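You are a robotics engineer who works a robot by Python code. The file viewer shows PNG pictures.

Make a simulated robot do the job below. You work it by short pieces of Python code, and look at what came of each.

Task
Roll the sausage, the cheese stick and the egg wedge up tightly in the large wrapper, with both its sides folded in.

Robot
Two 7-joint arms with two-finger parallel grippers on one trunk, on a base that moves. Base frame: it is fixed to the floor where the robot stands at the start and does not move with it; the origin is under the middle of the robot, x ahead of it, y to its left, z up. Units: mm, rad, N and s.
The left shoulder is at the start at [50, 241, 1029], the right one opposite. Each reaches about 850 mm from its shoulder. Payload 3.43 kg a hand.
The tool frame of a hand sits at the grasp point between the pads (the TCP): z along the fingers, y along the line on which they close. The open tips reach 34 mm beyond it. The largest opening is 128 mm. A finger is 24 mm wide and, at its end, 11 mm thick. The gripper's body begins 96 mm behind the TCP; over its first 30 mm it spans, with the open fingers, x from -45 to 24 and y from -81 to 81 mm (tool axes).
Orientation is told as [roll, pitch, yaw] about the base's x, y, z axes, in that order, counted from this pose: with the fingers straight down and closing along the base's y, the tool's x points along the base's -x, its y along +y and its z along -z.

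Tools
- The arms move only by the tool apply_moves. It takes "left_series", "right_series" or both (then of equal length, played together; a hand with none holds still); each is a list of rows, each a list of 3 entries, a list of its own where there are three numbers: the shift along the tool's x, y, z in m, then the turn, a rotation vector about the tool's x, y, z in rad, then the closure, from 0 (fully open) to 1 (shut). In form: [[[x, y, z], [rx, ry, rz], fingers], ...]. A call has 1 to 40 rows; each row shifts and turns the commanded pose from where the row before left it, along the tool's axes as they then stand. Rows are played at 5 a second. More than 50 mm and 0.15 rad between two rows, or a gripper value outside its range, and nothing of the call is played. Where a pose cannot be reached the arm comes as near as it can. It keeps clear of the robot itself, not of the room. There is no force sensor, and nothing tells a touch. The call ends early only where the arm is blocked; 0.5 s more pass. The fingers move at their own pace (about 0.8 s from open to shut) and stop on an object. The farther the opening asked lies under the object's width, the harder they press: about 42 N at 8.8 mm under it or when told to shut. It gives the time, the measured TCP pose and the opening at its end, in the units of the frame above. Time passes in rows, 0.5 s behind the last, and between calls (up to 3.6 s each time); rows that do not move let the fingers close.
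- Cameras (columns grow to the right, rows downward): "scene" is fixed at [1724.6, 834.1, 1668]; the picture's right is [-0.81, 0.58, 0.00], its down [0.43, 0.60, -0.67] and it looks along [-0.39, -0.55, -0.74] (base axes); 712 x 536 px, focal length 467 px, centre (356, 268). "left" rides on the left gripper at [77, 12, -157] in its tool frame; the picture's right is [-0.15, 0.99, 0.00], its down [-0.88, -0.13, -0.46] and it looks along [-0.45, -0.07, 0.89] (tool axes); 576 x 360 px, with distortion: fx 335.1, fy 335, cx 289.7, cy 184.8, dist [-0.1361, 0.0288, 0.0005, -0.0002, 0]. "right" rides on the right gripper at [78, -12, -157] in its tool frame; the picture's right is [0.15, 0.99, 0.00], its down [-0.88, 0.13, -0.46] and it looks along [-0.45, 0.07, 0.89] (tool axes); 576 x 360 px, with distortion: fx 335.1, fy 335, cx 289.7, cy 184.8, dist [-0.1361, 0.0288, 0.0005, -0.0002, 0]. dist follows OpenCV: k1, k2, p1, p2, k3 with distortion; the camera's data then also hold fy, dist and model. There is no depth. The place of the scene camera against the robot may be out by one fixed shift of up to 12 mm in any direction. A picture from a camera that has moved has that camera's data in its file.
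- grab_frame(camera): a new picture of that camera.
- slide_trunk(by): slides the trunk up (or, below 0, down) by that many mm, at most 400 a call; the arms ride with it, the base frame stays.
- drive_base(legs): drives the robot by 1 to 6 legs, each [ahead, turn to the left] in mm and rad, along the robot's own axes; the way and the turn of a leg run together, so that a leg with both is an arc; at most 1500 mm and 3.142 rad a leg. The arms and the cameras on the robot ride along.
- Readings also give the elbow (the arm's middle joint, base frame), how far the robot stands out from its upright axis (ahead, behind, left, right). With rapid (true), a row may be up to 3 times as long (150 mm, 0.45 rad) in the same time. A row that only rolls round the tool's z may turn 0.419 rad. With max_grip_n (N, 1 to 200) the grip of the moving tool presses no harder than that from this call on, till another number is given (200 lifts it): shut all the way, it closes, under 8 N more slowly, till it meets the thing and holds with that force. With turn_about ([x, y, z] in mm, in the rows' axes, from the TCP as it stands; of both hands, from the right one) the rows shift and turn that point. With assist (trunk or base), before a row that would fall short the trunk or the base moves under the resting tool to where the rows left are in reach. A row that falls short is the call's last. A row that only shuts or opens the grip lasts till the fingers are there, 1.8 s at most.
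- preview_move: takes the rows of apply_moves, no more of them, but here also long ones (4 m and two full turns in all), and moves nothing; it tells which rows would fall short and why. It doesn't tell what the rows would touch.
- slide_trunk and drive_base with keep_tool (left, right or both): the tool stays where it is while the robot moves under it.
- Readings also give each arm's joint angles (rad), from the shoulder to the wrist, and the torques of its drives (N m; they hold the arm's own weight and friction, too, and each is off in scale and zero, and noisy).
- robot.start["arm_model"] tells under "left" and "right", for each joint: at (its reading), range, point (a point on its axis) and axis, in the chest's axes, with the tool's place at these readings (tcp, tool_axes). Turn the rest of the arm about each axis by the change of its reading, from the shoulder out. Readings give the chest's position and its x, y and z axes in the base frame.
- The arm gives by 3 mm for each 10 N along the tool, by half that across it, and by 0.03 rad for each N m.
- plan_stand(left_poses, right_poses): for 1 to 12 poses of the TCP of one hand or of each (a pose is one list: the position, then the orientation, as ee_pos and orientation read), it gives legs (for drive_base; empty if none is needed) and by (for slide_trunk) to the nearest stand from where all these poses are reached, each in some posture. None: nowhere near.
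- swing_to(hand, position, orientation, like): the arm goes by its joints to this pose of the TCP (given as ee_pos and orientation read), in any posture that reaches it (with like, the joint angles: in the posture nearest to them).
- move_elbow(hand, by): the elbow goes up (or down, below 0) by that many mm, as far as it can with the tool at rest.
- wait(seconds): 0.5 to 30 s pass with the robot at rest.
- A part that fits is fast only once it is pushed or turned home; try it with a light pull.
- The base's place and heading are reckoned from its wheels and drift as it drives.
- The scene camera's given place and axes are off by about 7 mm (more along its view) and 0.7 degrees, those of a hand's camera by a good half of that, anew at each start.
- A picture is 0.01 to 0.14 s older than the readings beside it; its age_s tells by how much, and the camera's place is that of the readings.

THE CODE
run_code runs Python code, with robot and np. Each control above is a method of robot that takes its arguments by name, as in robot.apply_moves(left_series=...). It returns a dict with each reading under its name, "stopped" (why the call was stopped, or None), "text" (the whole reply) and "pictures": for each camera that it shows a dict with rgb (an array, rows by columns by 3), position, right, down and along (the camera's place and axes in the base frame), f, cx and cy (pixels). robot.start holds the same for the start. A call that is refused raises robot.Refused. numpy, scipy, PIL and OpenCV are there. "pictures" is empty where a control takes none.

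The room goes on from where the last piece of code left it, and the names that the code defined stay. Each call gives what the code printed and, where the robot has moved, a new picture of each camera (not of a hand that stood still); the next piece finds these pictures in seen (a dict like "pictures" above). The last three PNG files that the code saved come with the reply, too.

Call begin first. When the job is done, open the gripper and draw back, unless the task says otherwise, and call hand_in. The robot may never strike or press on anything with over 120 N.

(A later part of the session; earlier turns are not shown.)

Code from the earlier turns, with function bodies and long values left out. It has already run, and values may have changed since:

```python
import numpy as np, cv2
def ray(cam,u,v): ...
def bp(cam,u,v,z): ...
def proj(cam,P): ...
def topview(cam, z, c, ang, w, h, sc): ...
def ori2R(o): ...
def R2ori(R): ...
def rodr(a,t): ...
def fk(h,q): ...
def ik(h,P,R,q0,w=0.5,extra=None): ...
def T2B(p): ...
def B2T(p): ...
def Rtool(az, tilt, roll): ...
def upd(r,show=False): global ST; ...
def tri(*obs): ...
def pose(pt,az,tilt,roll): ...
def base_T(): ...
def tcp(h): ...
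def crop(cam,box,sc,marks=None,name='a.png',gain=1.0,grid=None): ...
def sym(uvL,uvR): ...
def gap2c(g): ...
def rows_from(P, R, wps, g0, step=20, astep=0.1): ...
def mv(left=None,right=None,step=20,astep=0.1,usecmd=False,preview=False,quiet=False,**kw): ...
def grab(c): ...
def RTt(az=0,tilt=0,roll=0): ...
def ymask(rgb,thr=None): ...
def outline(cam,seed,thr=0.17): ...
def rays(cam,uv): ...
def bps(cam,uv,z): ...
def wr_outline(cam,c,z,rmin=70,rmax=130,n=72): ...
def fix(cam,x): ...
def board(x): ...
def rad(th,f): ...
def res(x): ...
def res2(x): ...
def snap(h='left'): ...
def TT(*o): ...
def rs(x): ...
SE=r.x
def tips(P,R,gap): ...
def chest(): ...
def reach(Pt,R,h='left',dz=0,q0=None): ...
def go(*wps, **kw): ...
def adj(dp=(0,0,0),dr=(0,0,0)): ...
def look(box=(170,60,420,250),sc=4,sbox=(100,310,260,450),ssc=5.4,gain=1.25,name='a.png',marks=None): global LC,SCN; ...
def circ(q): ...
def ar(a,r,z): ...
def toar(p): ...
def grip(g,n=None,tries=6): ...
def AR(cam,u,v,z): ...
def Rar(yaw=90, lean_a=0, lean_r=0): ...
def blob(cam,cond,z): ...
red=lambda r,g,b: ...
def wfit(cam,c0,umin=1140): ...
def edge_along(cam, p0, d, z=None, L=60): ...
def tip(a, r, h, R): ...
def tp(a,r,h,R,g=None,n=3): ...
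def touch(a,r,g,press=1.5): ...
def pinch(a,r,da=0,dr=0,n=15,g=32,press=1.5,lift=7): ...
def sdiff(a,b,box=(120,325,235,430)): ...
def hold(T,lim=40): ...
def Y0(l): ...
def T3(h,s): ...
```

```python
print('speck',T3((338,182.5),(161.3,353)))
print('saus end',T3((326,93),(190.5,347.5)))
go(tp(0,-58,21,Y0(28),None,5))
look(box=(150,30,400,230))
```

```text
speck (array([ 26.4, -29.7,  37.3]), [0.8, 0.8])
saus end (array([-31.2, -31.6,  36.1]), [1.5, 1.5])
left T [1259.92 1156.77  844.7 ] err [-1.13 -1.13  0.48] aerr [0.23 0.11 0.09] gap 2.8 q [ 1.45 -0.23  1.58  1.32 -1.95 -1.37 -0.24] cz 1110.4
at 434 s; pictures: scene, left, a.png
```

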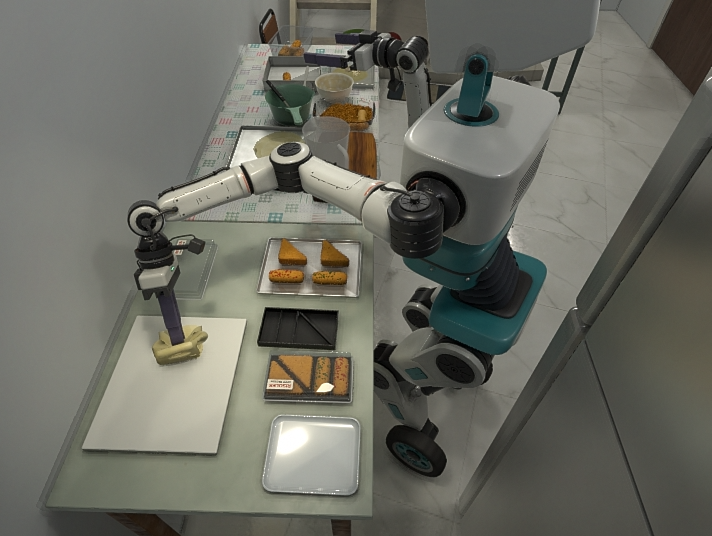

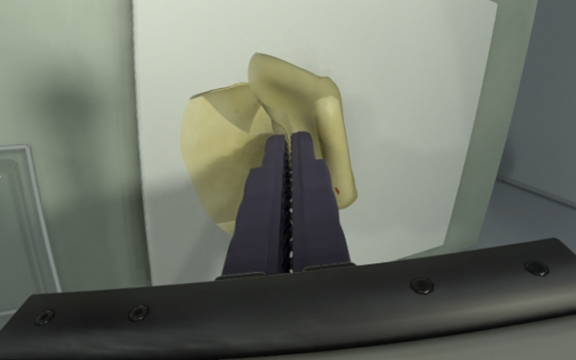

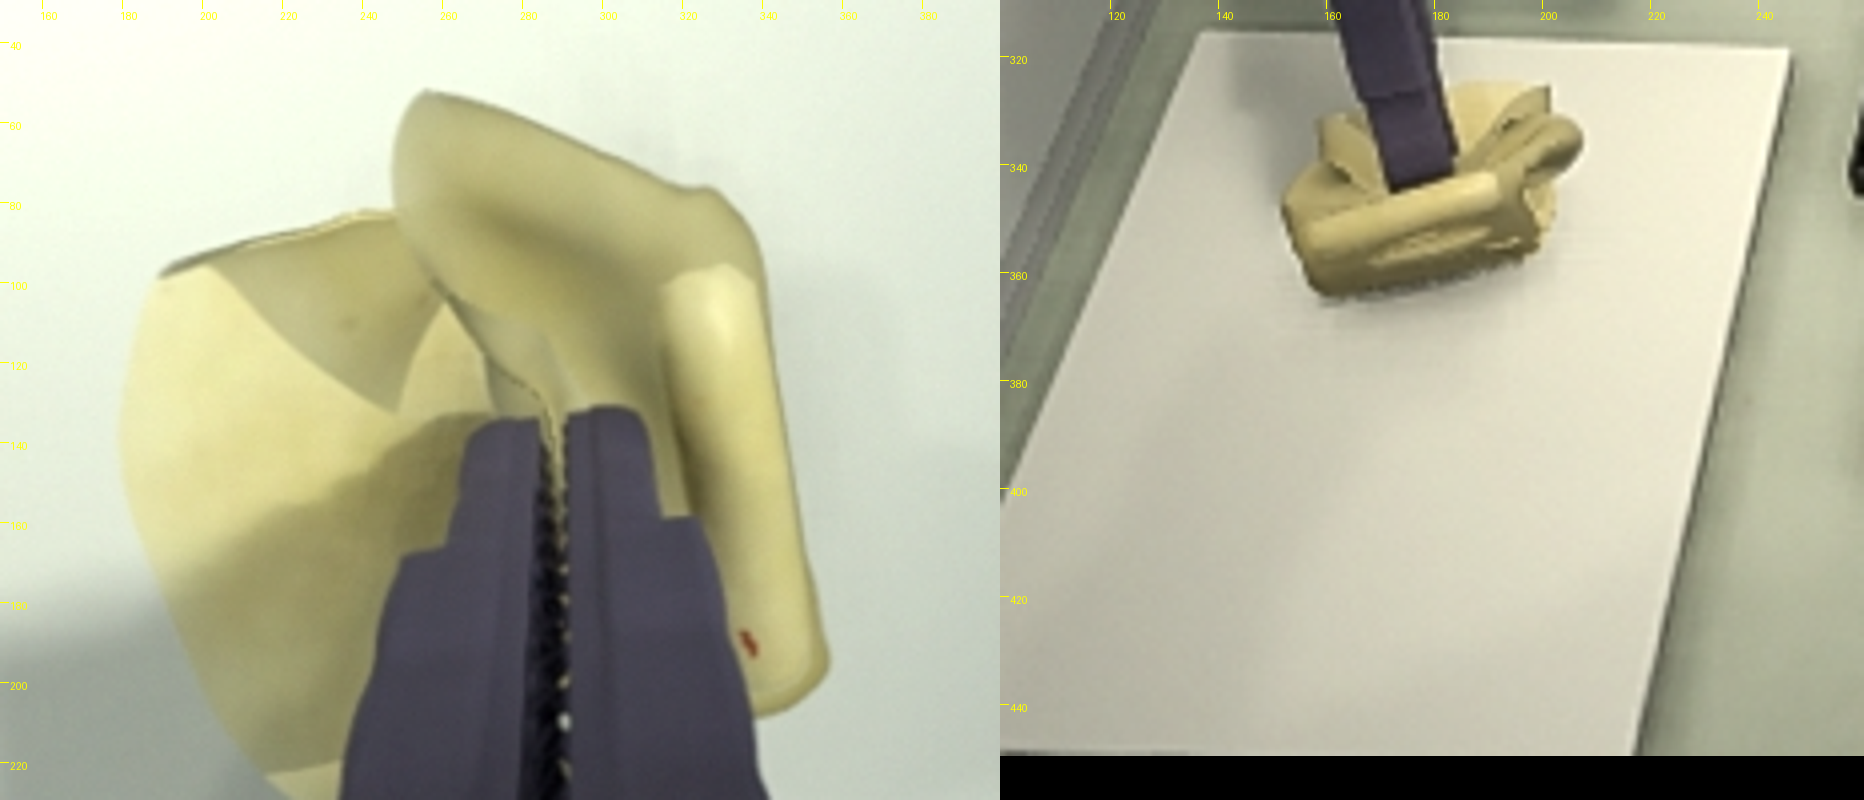

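```python
print('far end',T3((347,200),(158,353)))
print('saus end',T3((325,98),(190,343.5)))
print('rear bottom',AR(SCN,159,364.5,797),AR(SCN,196,358,797))
go(tp(0,-61,13,Y0(24),None,5))
look(box=(150,30,400,230))
```

```text
far end (array([ 34.9, -32.9,  35.6]), [0.6, 0.6])
saus end (array([-30.1, -41.8,  35.6]), [1.7, 1.7])
rear bottom [ 41.53 -25.87 797.  ] [-32.6  -25.67 797.  ]
left T [1260.5  1156.83  835.7 ] err [-0.73 -0.22 -1.56] aerr [-0.02  0.11  0.09] gap 2.8 q [ 1.47 -0.22  1.61  1.35 -1.89 -1.35 -0.29] cz 1110.4
at 436 s; pictures: scene, left, a.png
```

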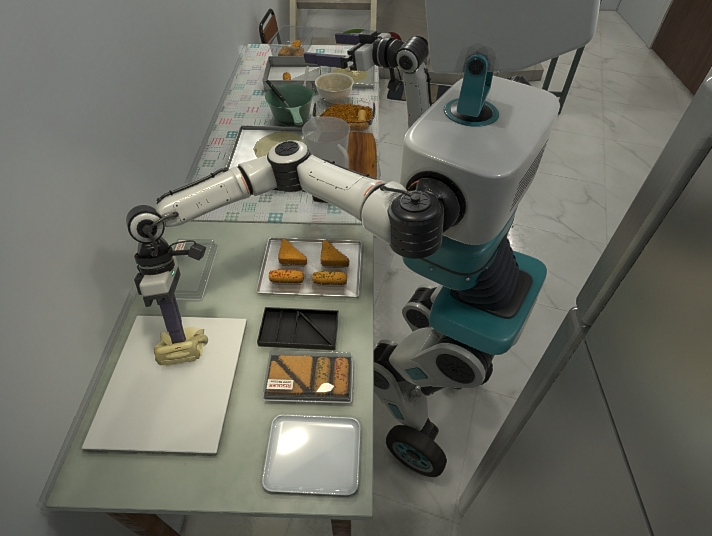

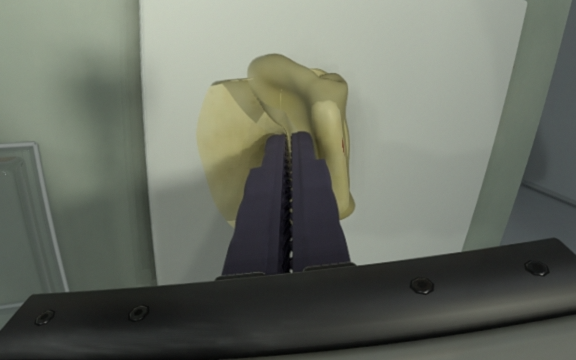

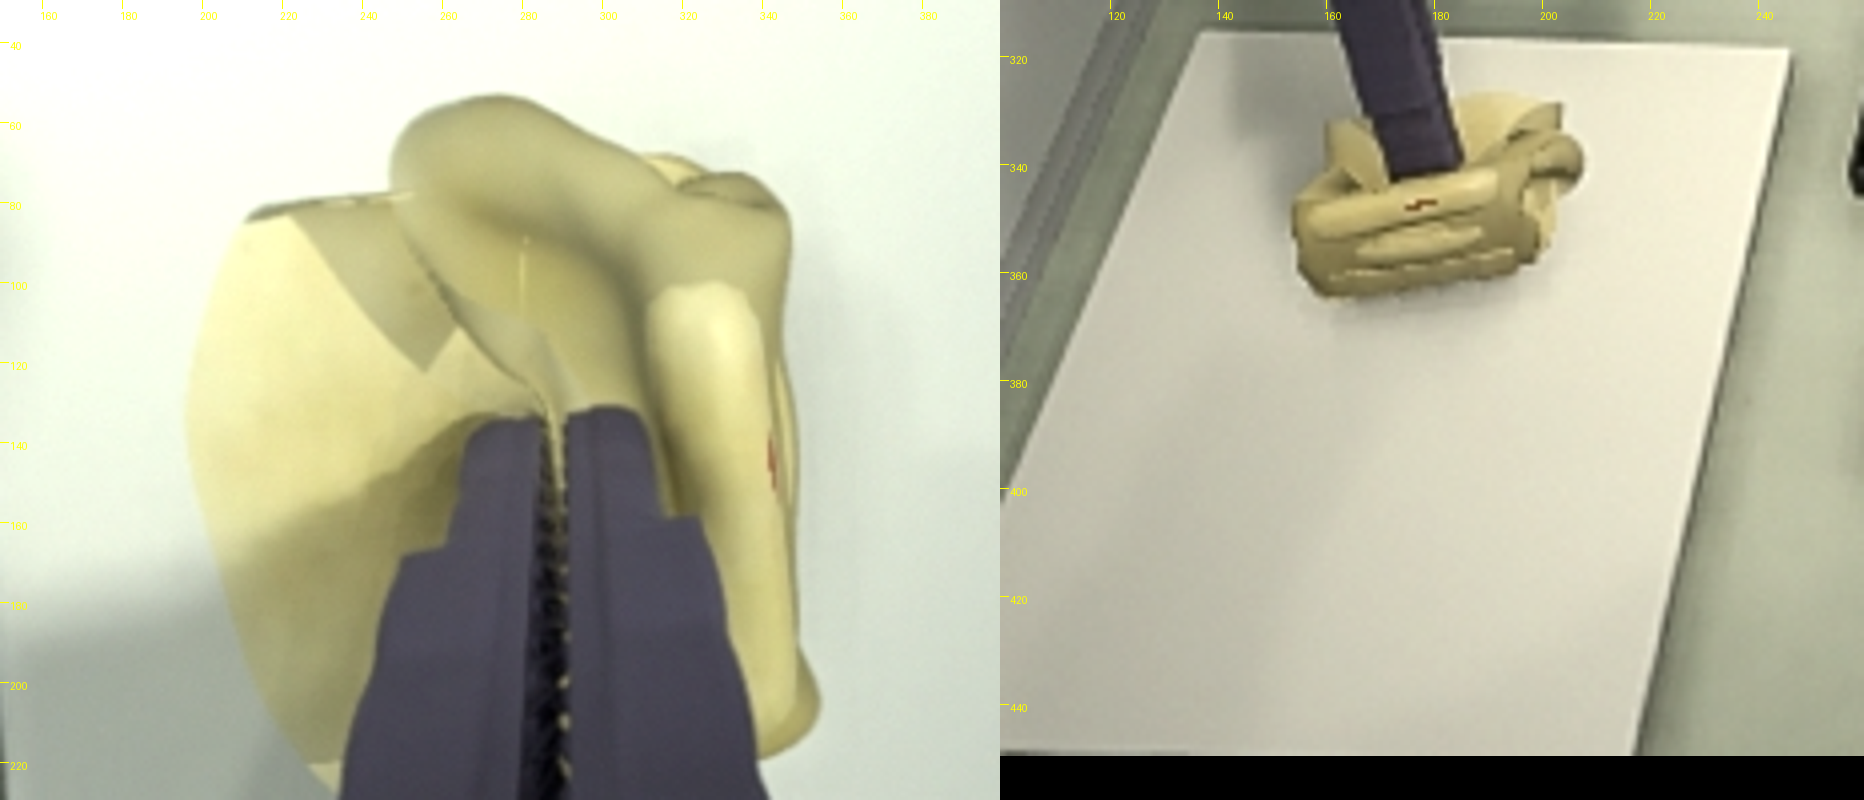

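```python
go(tp(0,-67,9,Y0(18),None,5))
look(box=(150,30,400,230))
```

```text
left T [1260.56 1152.11  833.6 ] err [-1.22 -2.32 -0.94] aerr [ 0.41 -0.03 -0.02] gap 2.8 q [ 1.5  -0.2   1.65  1.39 -1.82 -1.35 -0.36] cz 1110.4
at 437 s; pictures: scene, left, a.png
```

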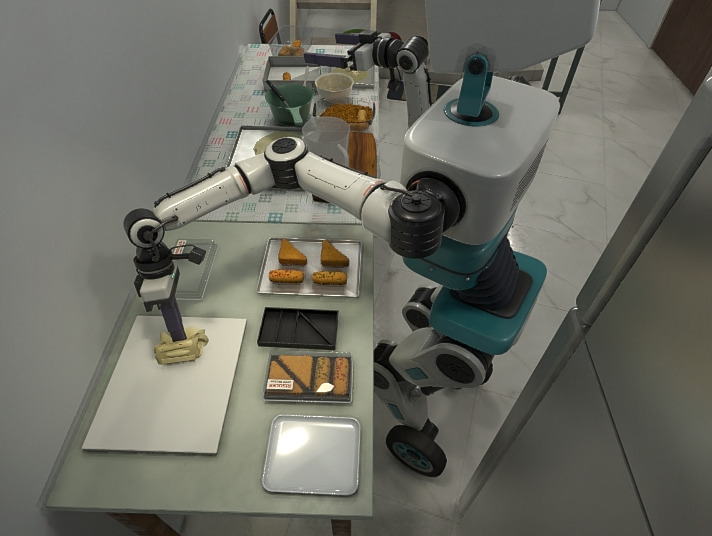

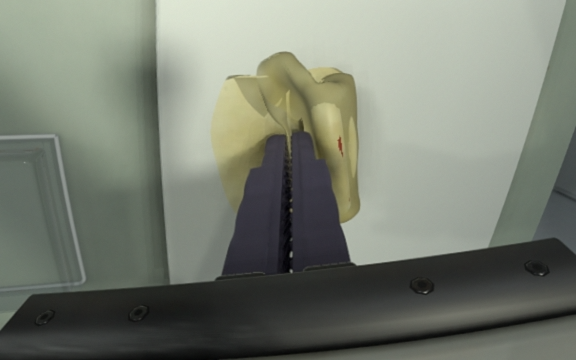

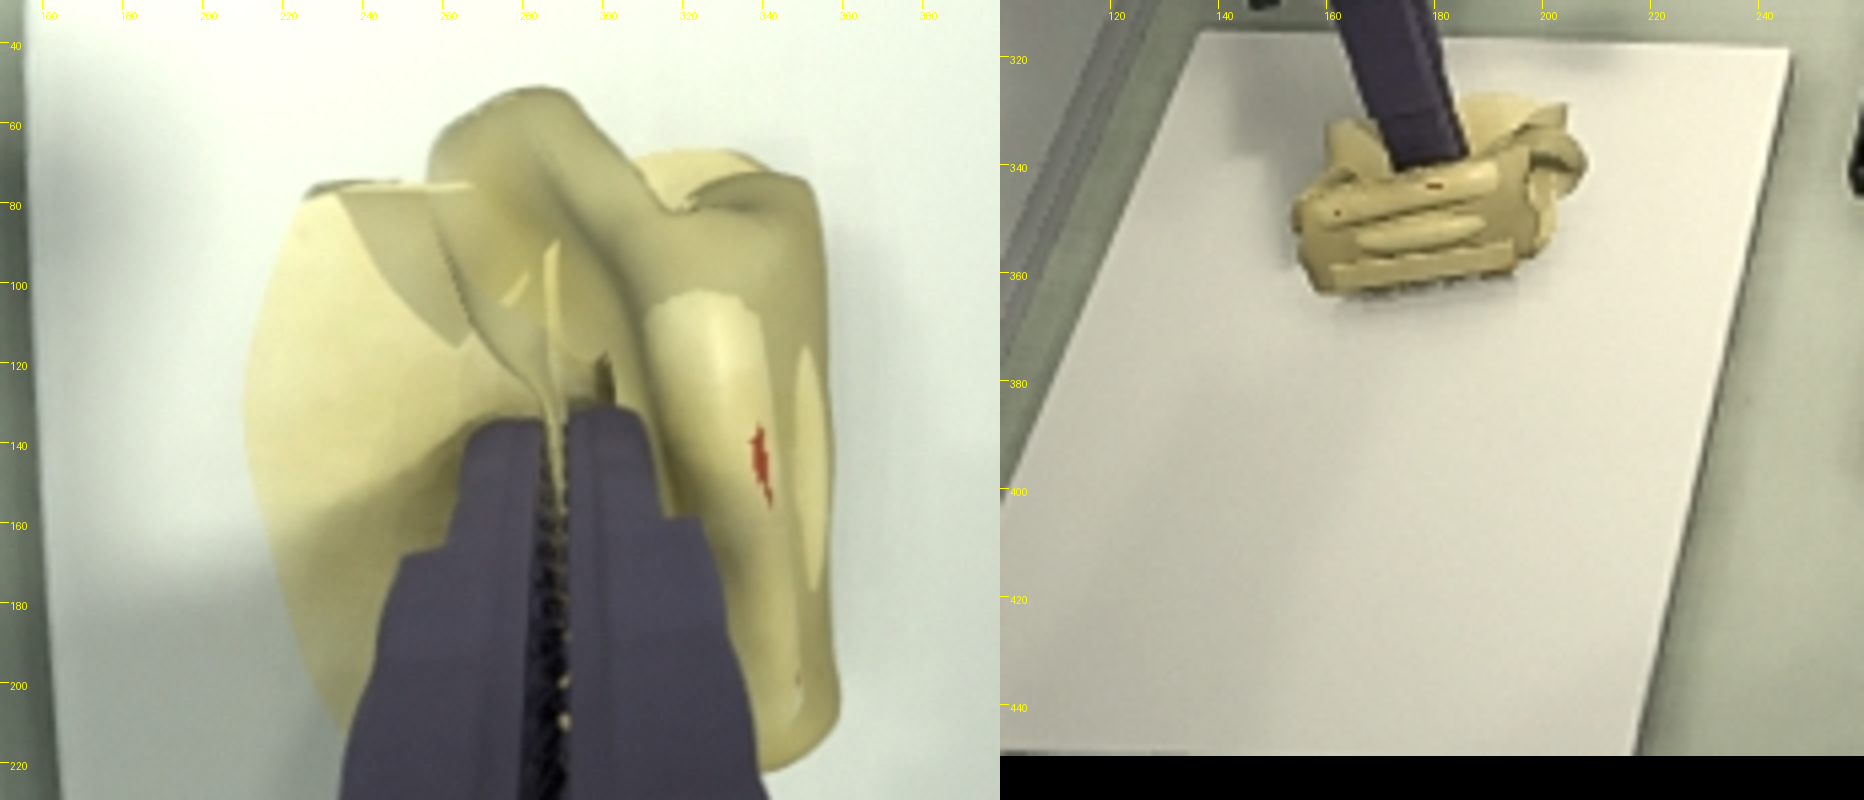

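```python
print('speck',T3((339.5,145),(180,344)))
print('egg',T3((351,116),(189,351)))
hold(8)
S_a=fix(grab('scene'),SE)
go(tp(0,-65,17,Y0(25),None,5))
upd(robot.wait(seconds=1))
look(box=(150,30,400,230))
crop(S_a,(130,310,230,380),8,name='b.png',gain=1.15,grid=10);crop(SCN,(130,310,230,380),8,name='c.png',gain=1.15,grid=10)
```

```text
speck (array([ -8.5, -47. ,  32.3]), [1.1, 1.1])
egg (array([-21.8, -34. ,  21.8]), [1.1, 1.1])
0 0 0 0 0 0 
left T [1261.   1152.19  840.7 ] err [-1.17 -0.42 -0.31] aerr [0.03 0.06 0.03] gap 2.8 q [ 1.47 -0.23  1.6   1.34 -1.91 -1.36 -0.27] cz 1107.7
at 448 s; pictures: scene, left, a.png, b.png, c.png
```

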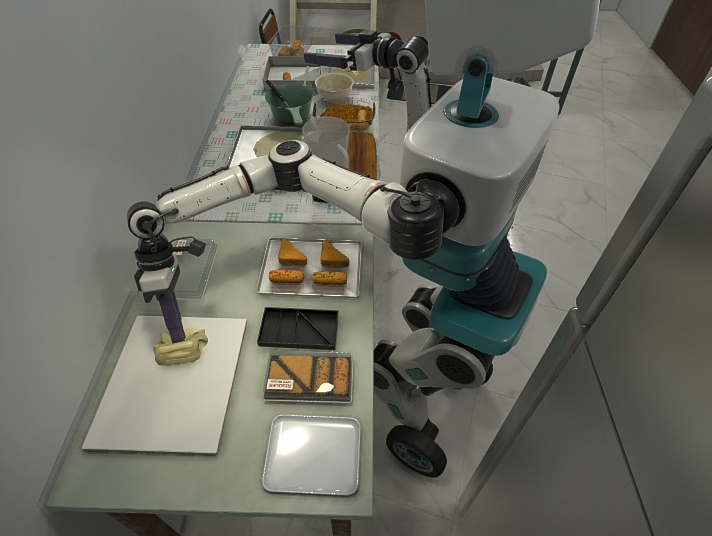

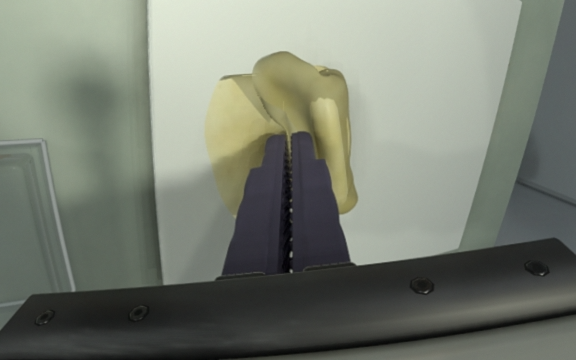

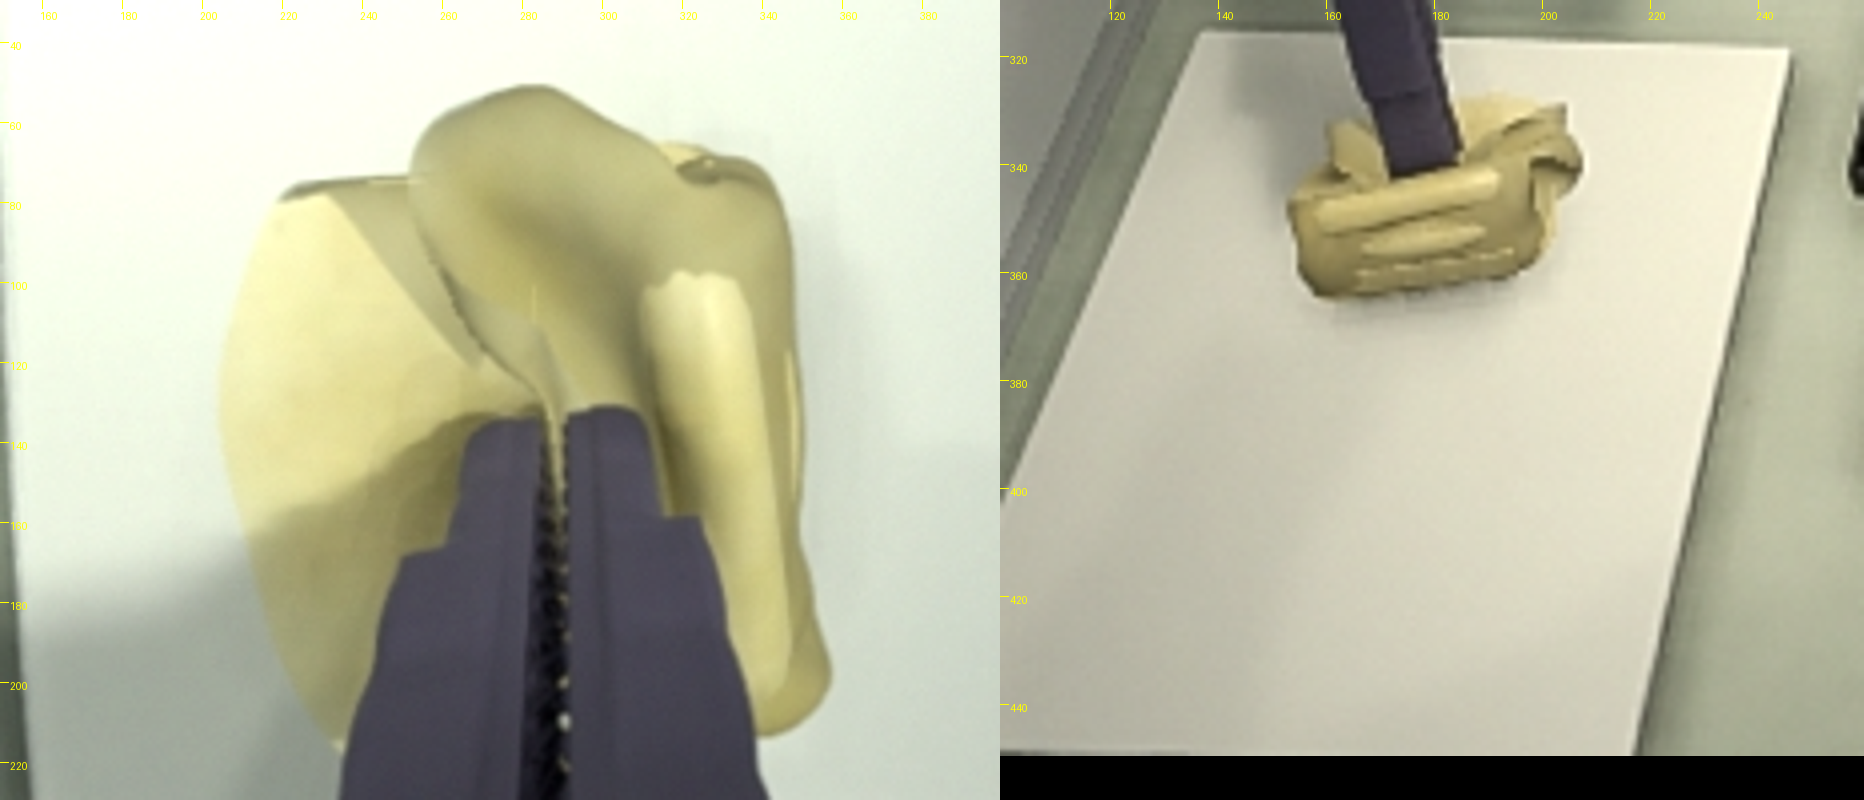

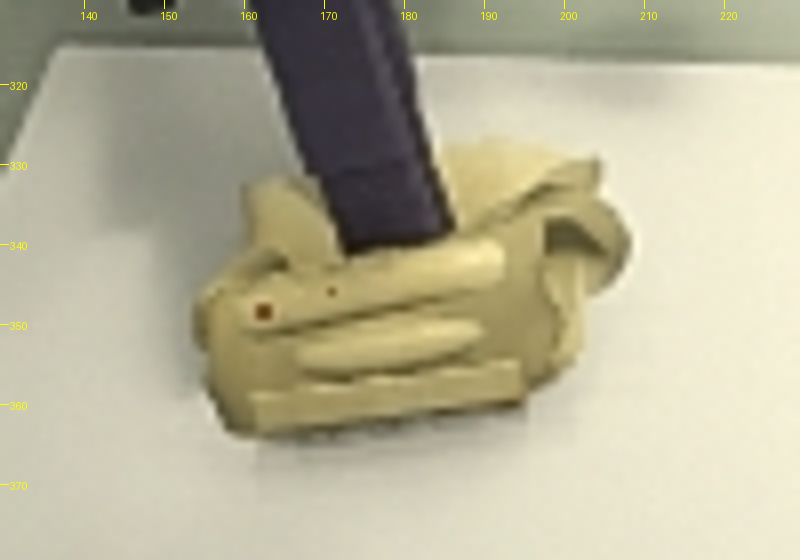

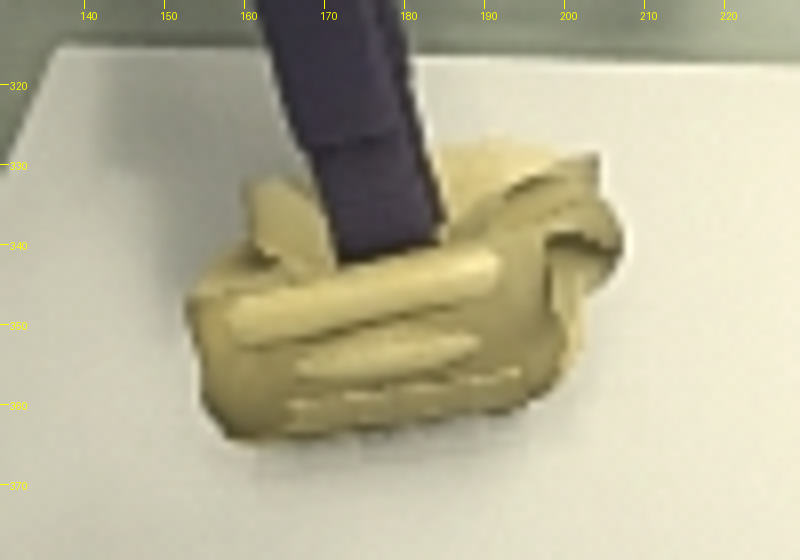

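```python
print('saus end',T3((325,100),(190,342.5)))
go(tp(0,-64,27,Y0(32),None,5))
upd(robot.wait(seconds=1))
look(box=(150,30,400,230))
crop(SCN,(130,310,230,380),8,name='c.png',gain=1.15,grid=10)
```

```text
saus end (array([-29.4, -47.3,  31. ]), [2.3, 2.3])
left T [1263.59 1147.63  847.6 ] err [ 0.87 -2.39 -1.43] aerr [0.08 0.02 0.15] gap 2.8 q [ 1.43 -0.25  1.54  1.26 -1.99 -1.41 -0.18] cz 1107.7
at 451 s; pictures: scene, left, a.png, c.png
```

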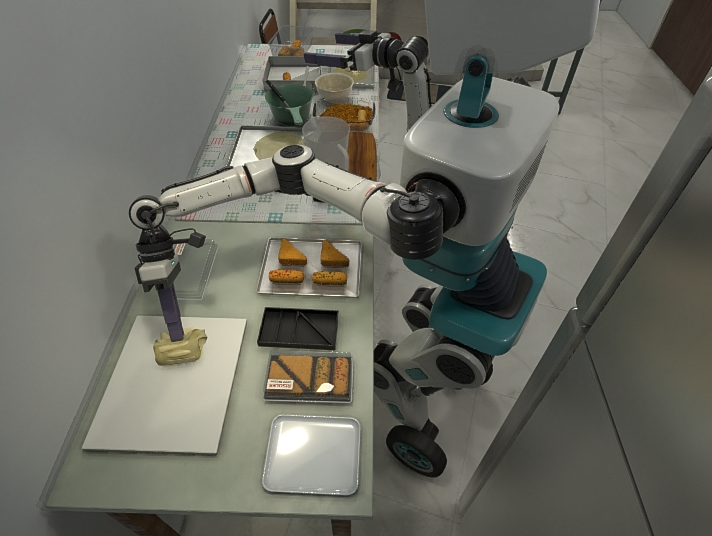

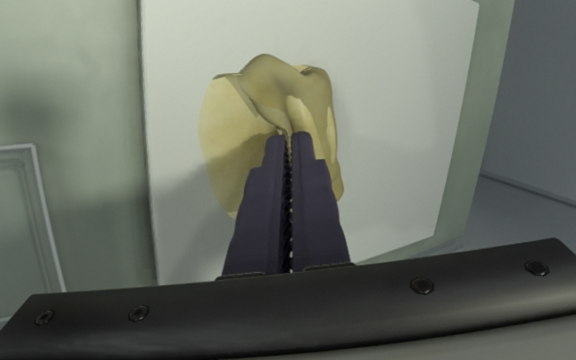

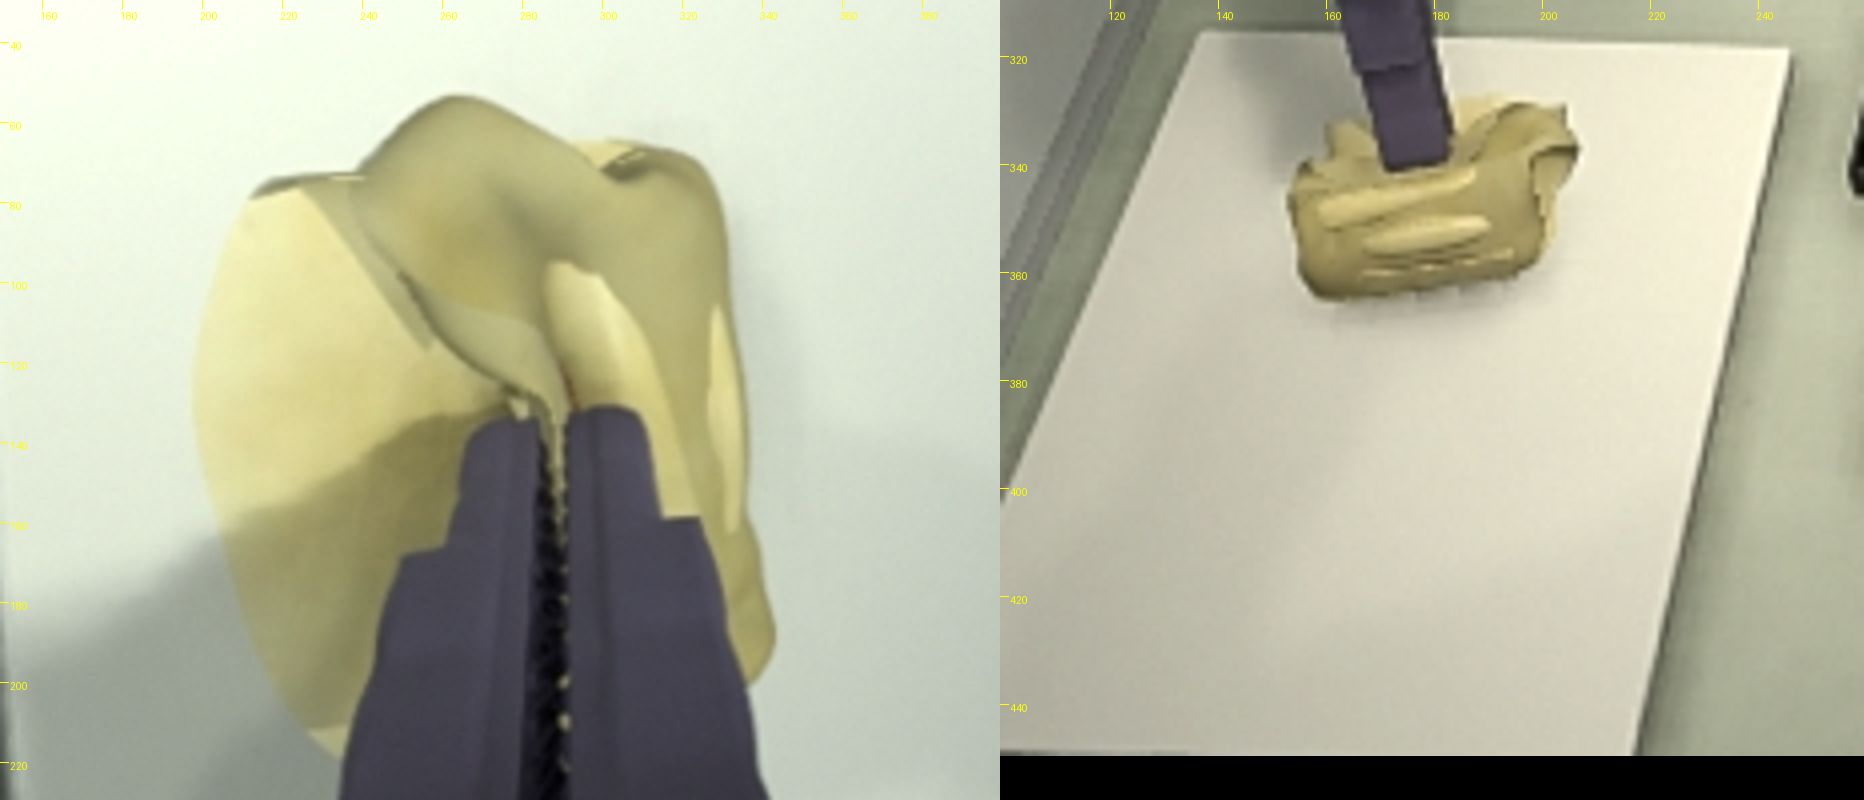

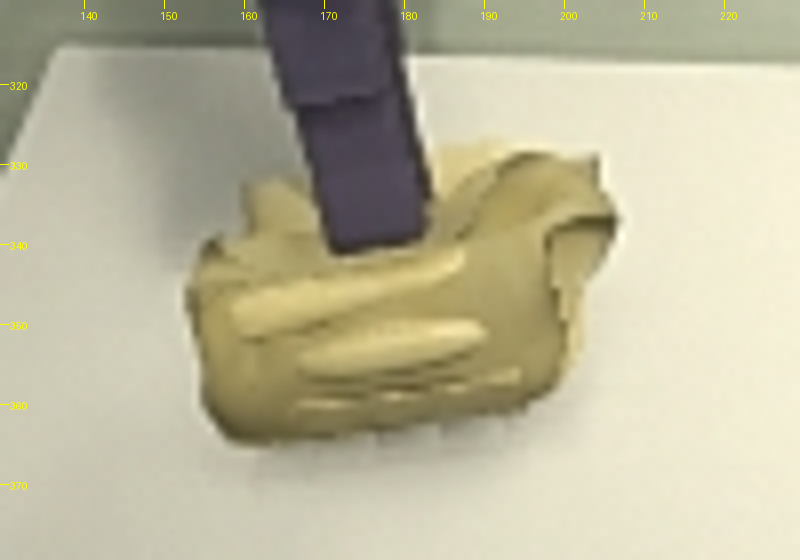

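```python
print('saus end',T3((291,96),(187,341)))
go(tp(0,-72,22,Y0(28),None,4),tp(0,-73,11,Y0(18),None,5))
look(box=(150,30,400,230))
crop(SCN,(130,310,230,380),8,name='c.png',gain=1.15,grid=10)
```

```text
saus end (array([-26.3, -57.4,  22.8]), [7.4, 7.4])
left T [1262.47 1146.78  836.7 ] err [-0.56 -1.78  0.16] aerr [ 0.24  0.23 -0.08] gap 2.8 q [ 1.53 -0.21  1.66  1.38 -1.85 -1.35 -0.35] cz 1104.7
at 454 s; pictures: scene, left, a.png, c.png
```

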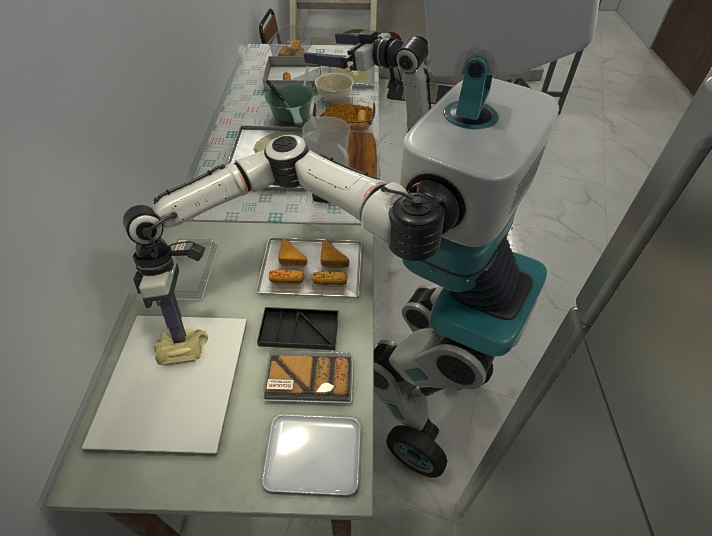

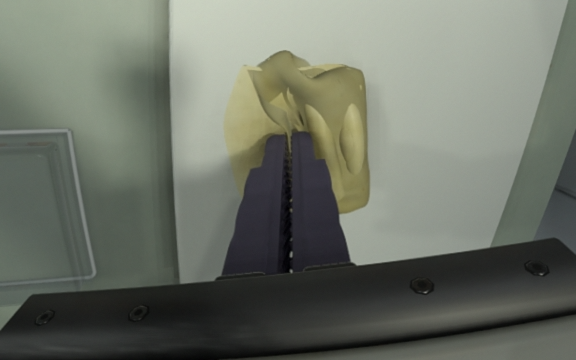

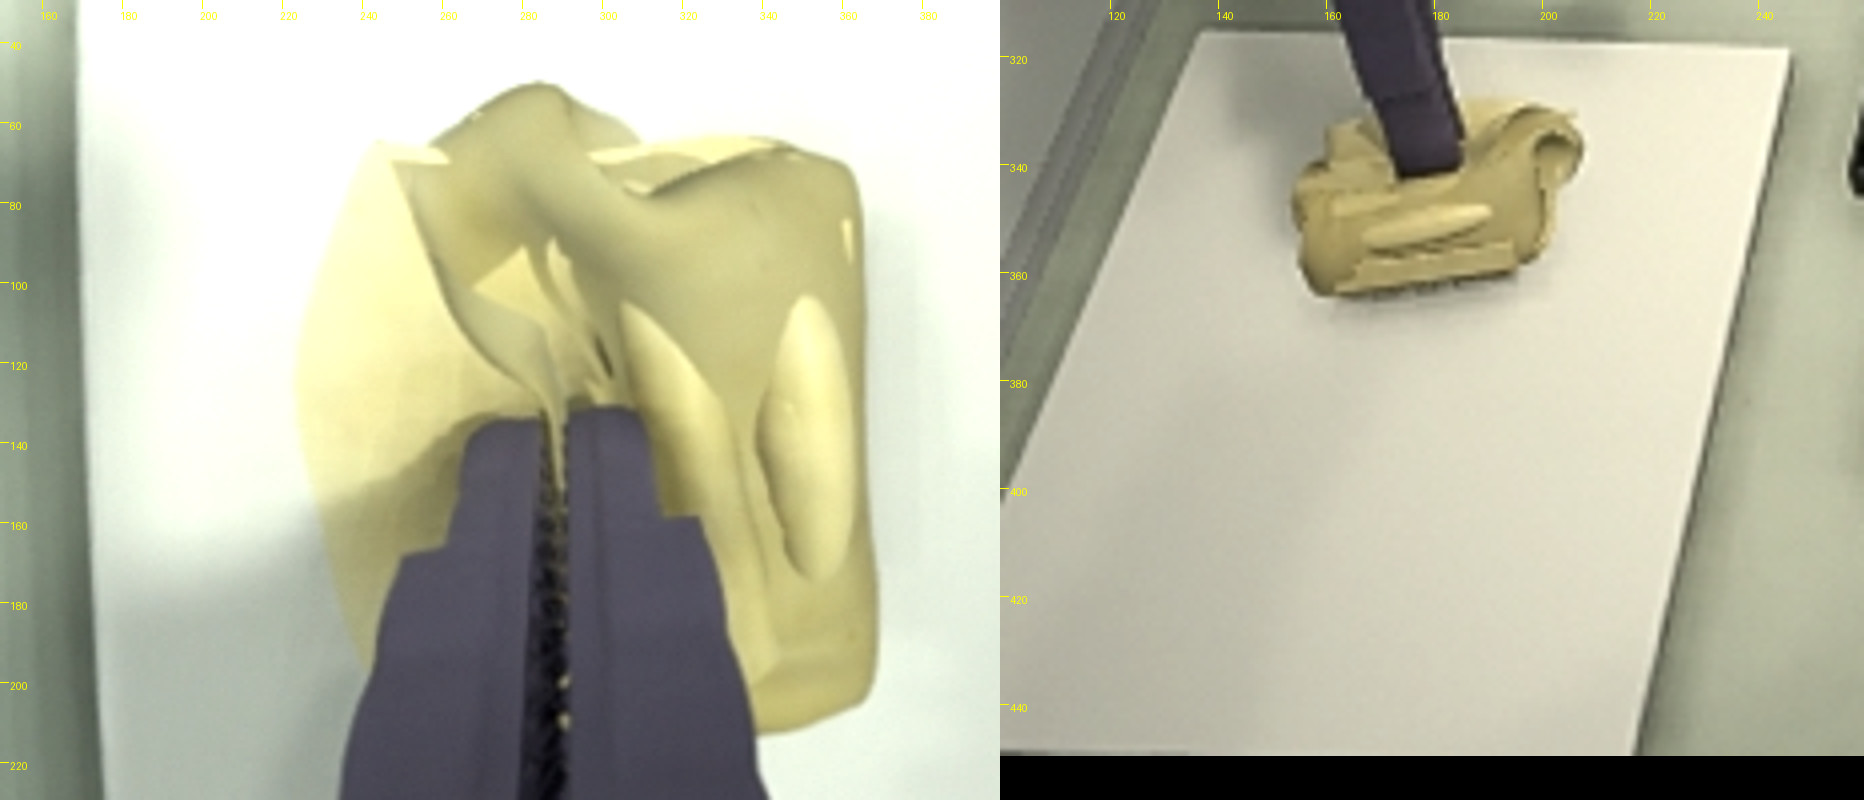

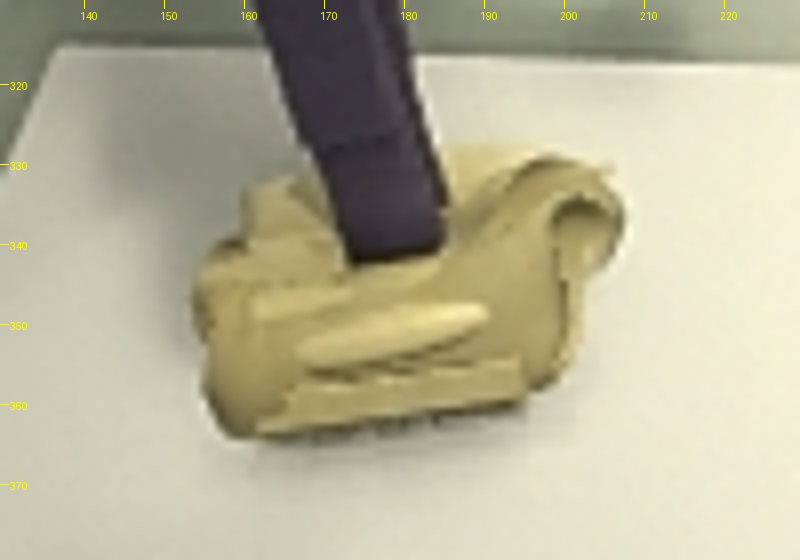

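```python
print('egg near',T3((351,104),(190,348.5)),'egg far',T3((353,174),(166.5,354)))
go(tp(-2,-62,9,Y0(14),None,6))
look(box=(150,30,400,230))
crop(SCN,(130,310,230,380),8,name='c.png',gain=1.15,grid=10)
```

```text
egg near (array([-24.3, -39.6,  21.6]), [0.5, 0.5]) egg far (array([ 23. , -39.1,  17. ]), [0.5, 0.5])
left T [1257.32 1159.19  834.8 ] err [-0.99 -1.95 -0.39] aerr [ 0.05  0.24 -0.25] gap 2.8 q [ 1.56 -0.17  1.69  1.43 -1.8  -1.34 -0.44] cz 1104.7
at 456 s; pictures: scene, left, a.png, c.png
```

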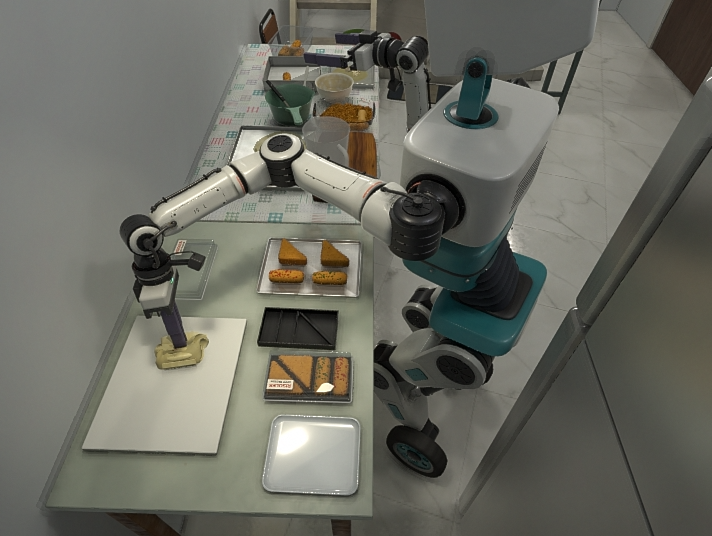

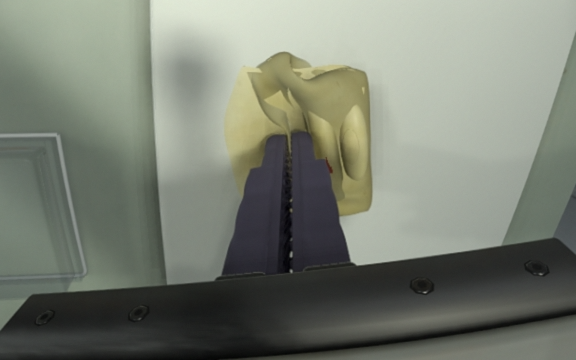

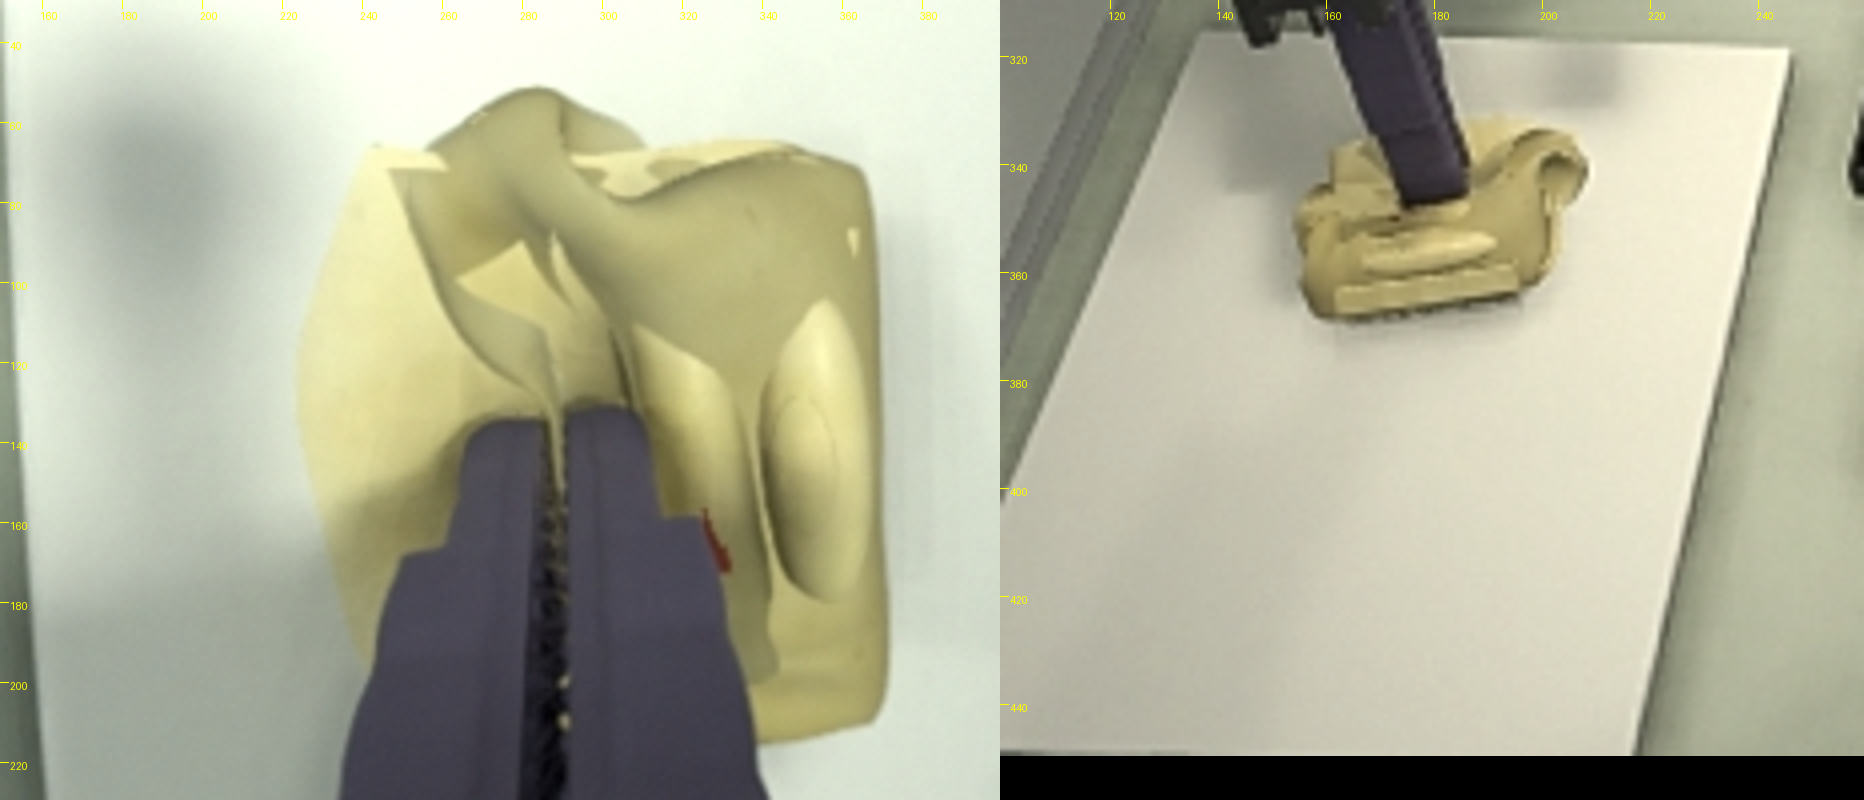

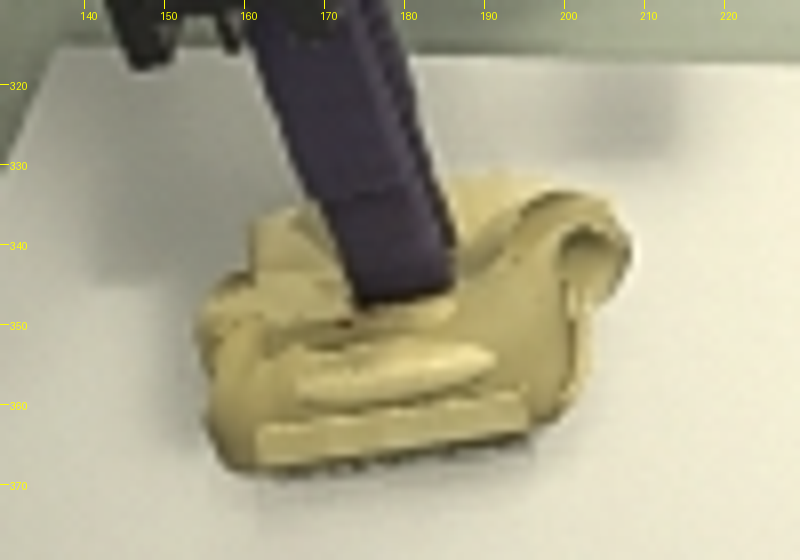

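```python
go(tp(-3,-20,9,Y0(12),None,14))
look(box=(170,30,420,230))
crop(SCN,(130,320,230,400),8,name='c.png',gain=1.15,grid=10)
```

```text
left T [1247.69 1201.34  833.9 ] err [-0.67 -1.8  -1.56] aerr [-0.09  0.04 -0.14] gap 2.8 q [ 1.57 -0.1   1.7   1.5  -1.75 -1.32 -0.59] cz 1108.6
at 459 s; pictures: scene, left, a.png, c.png
```

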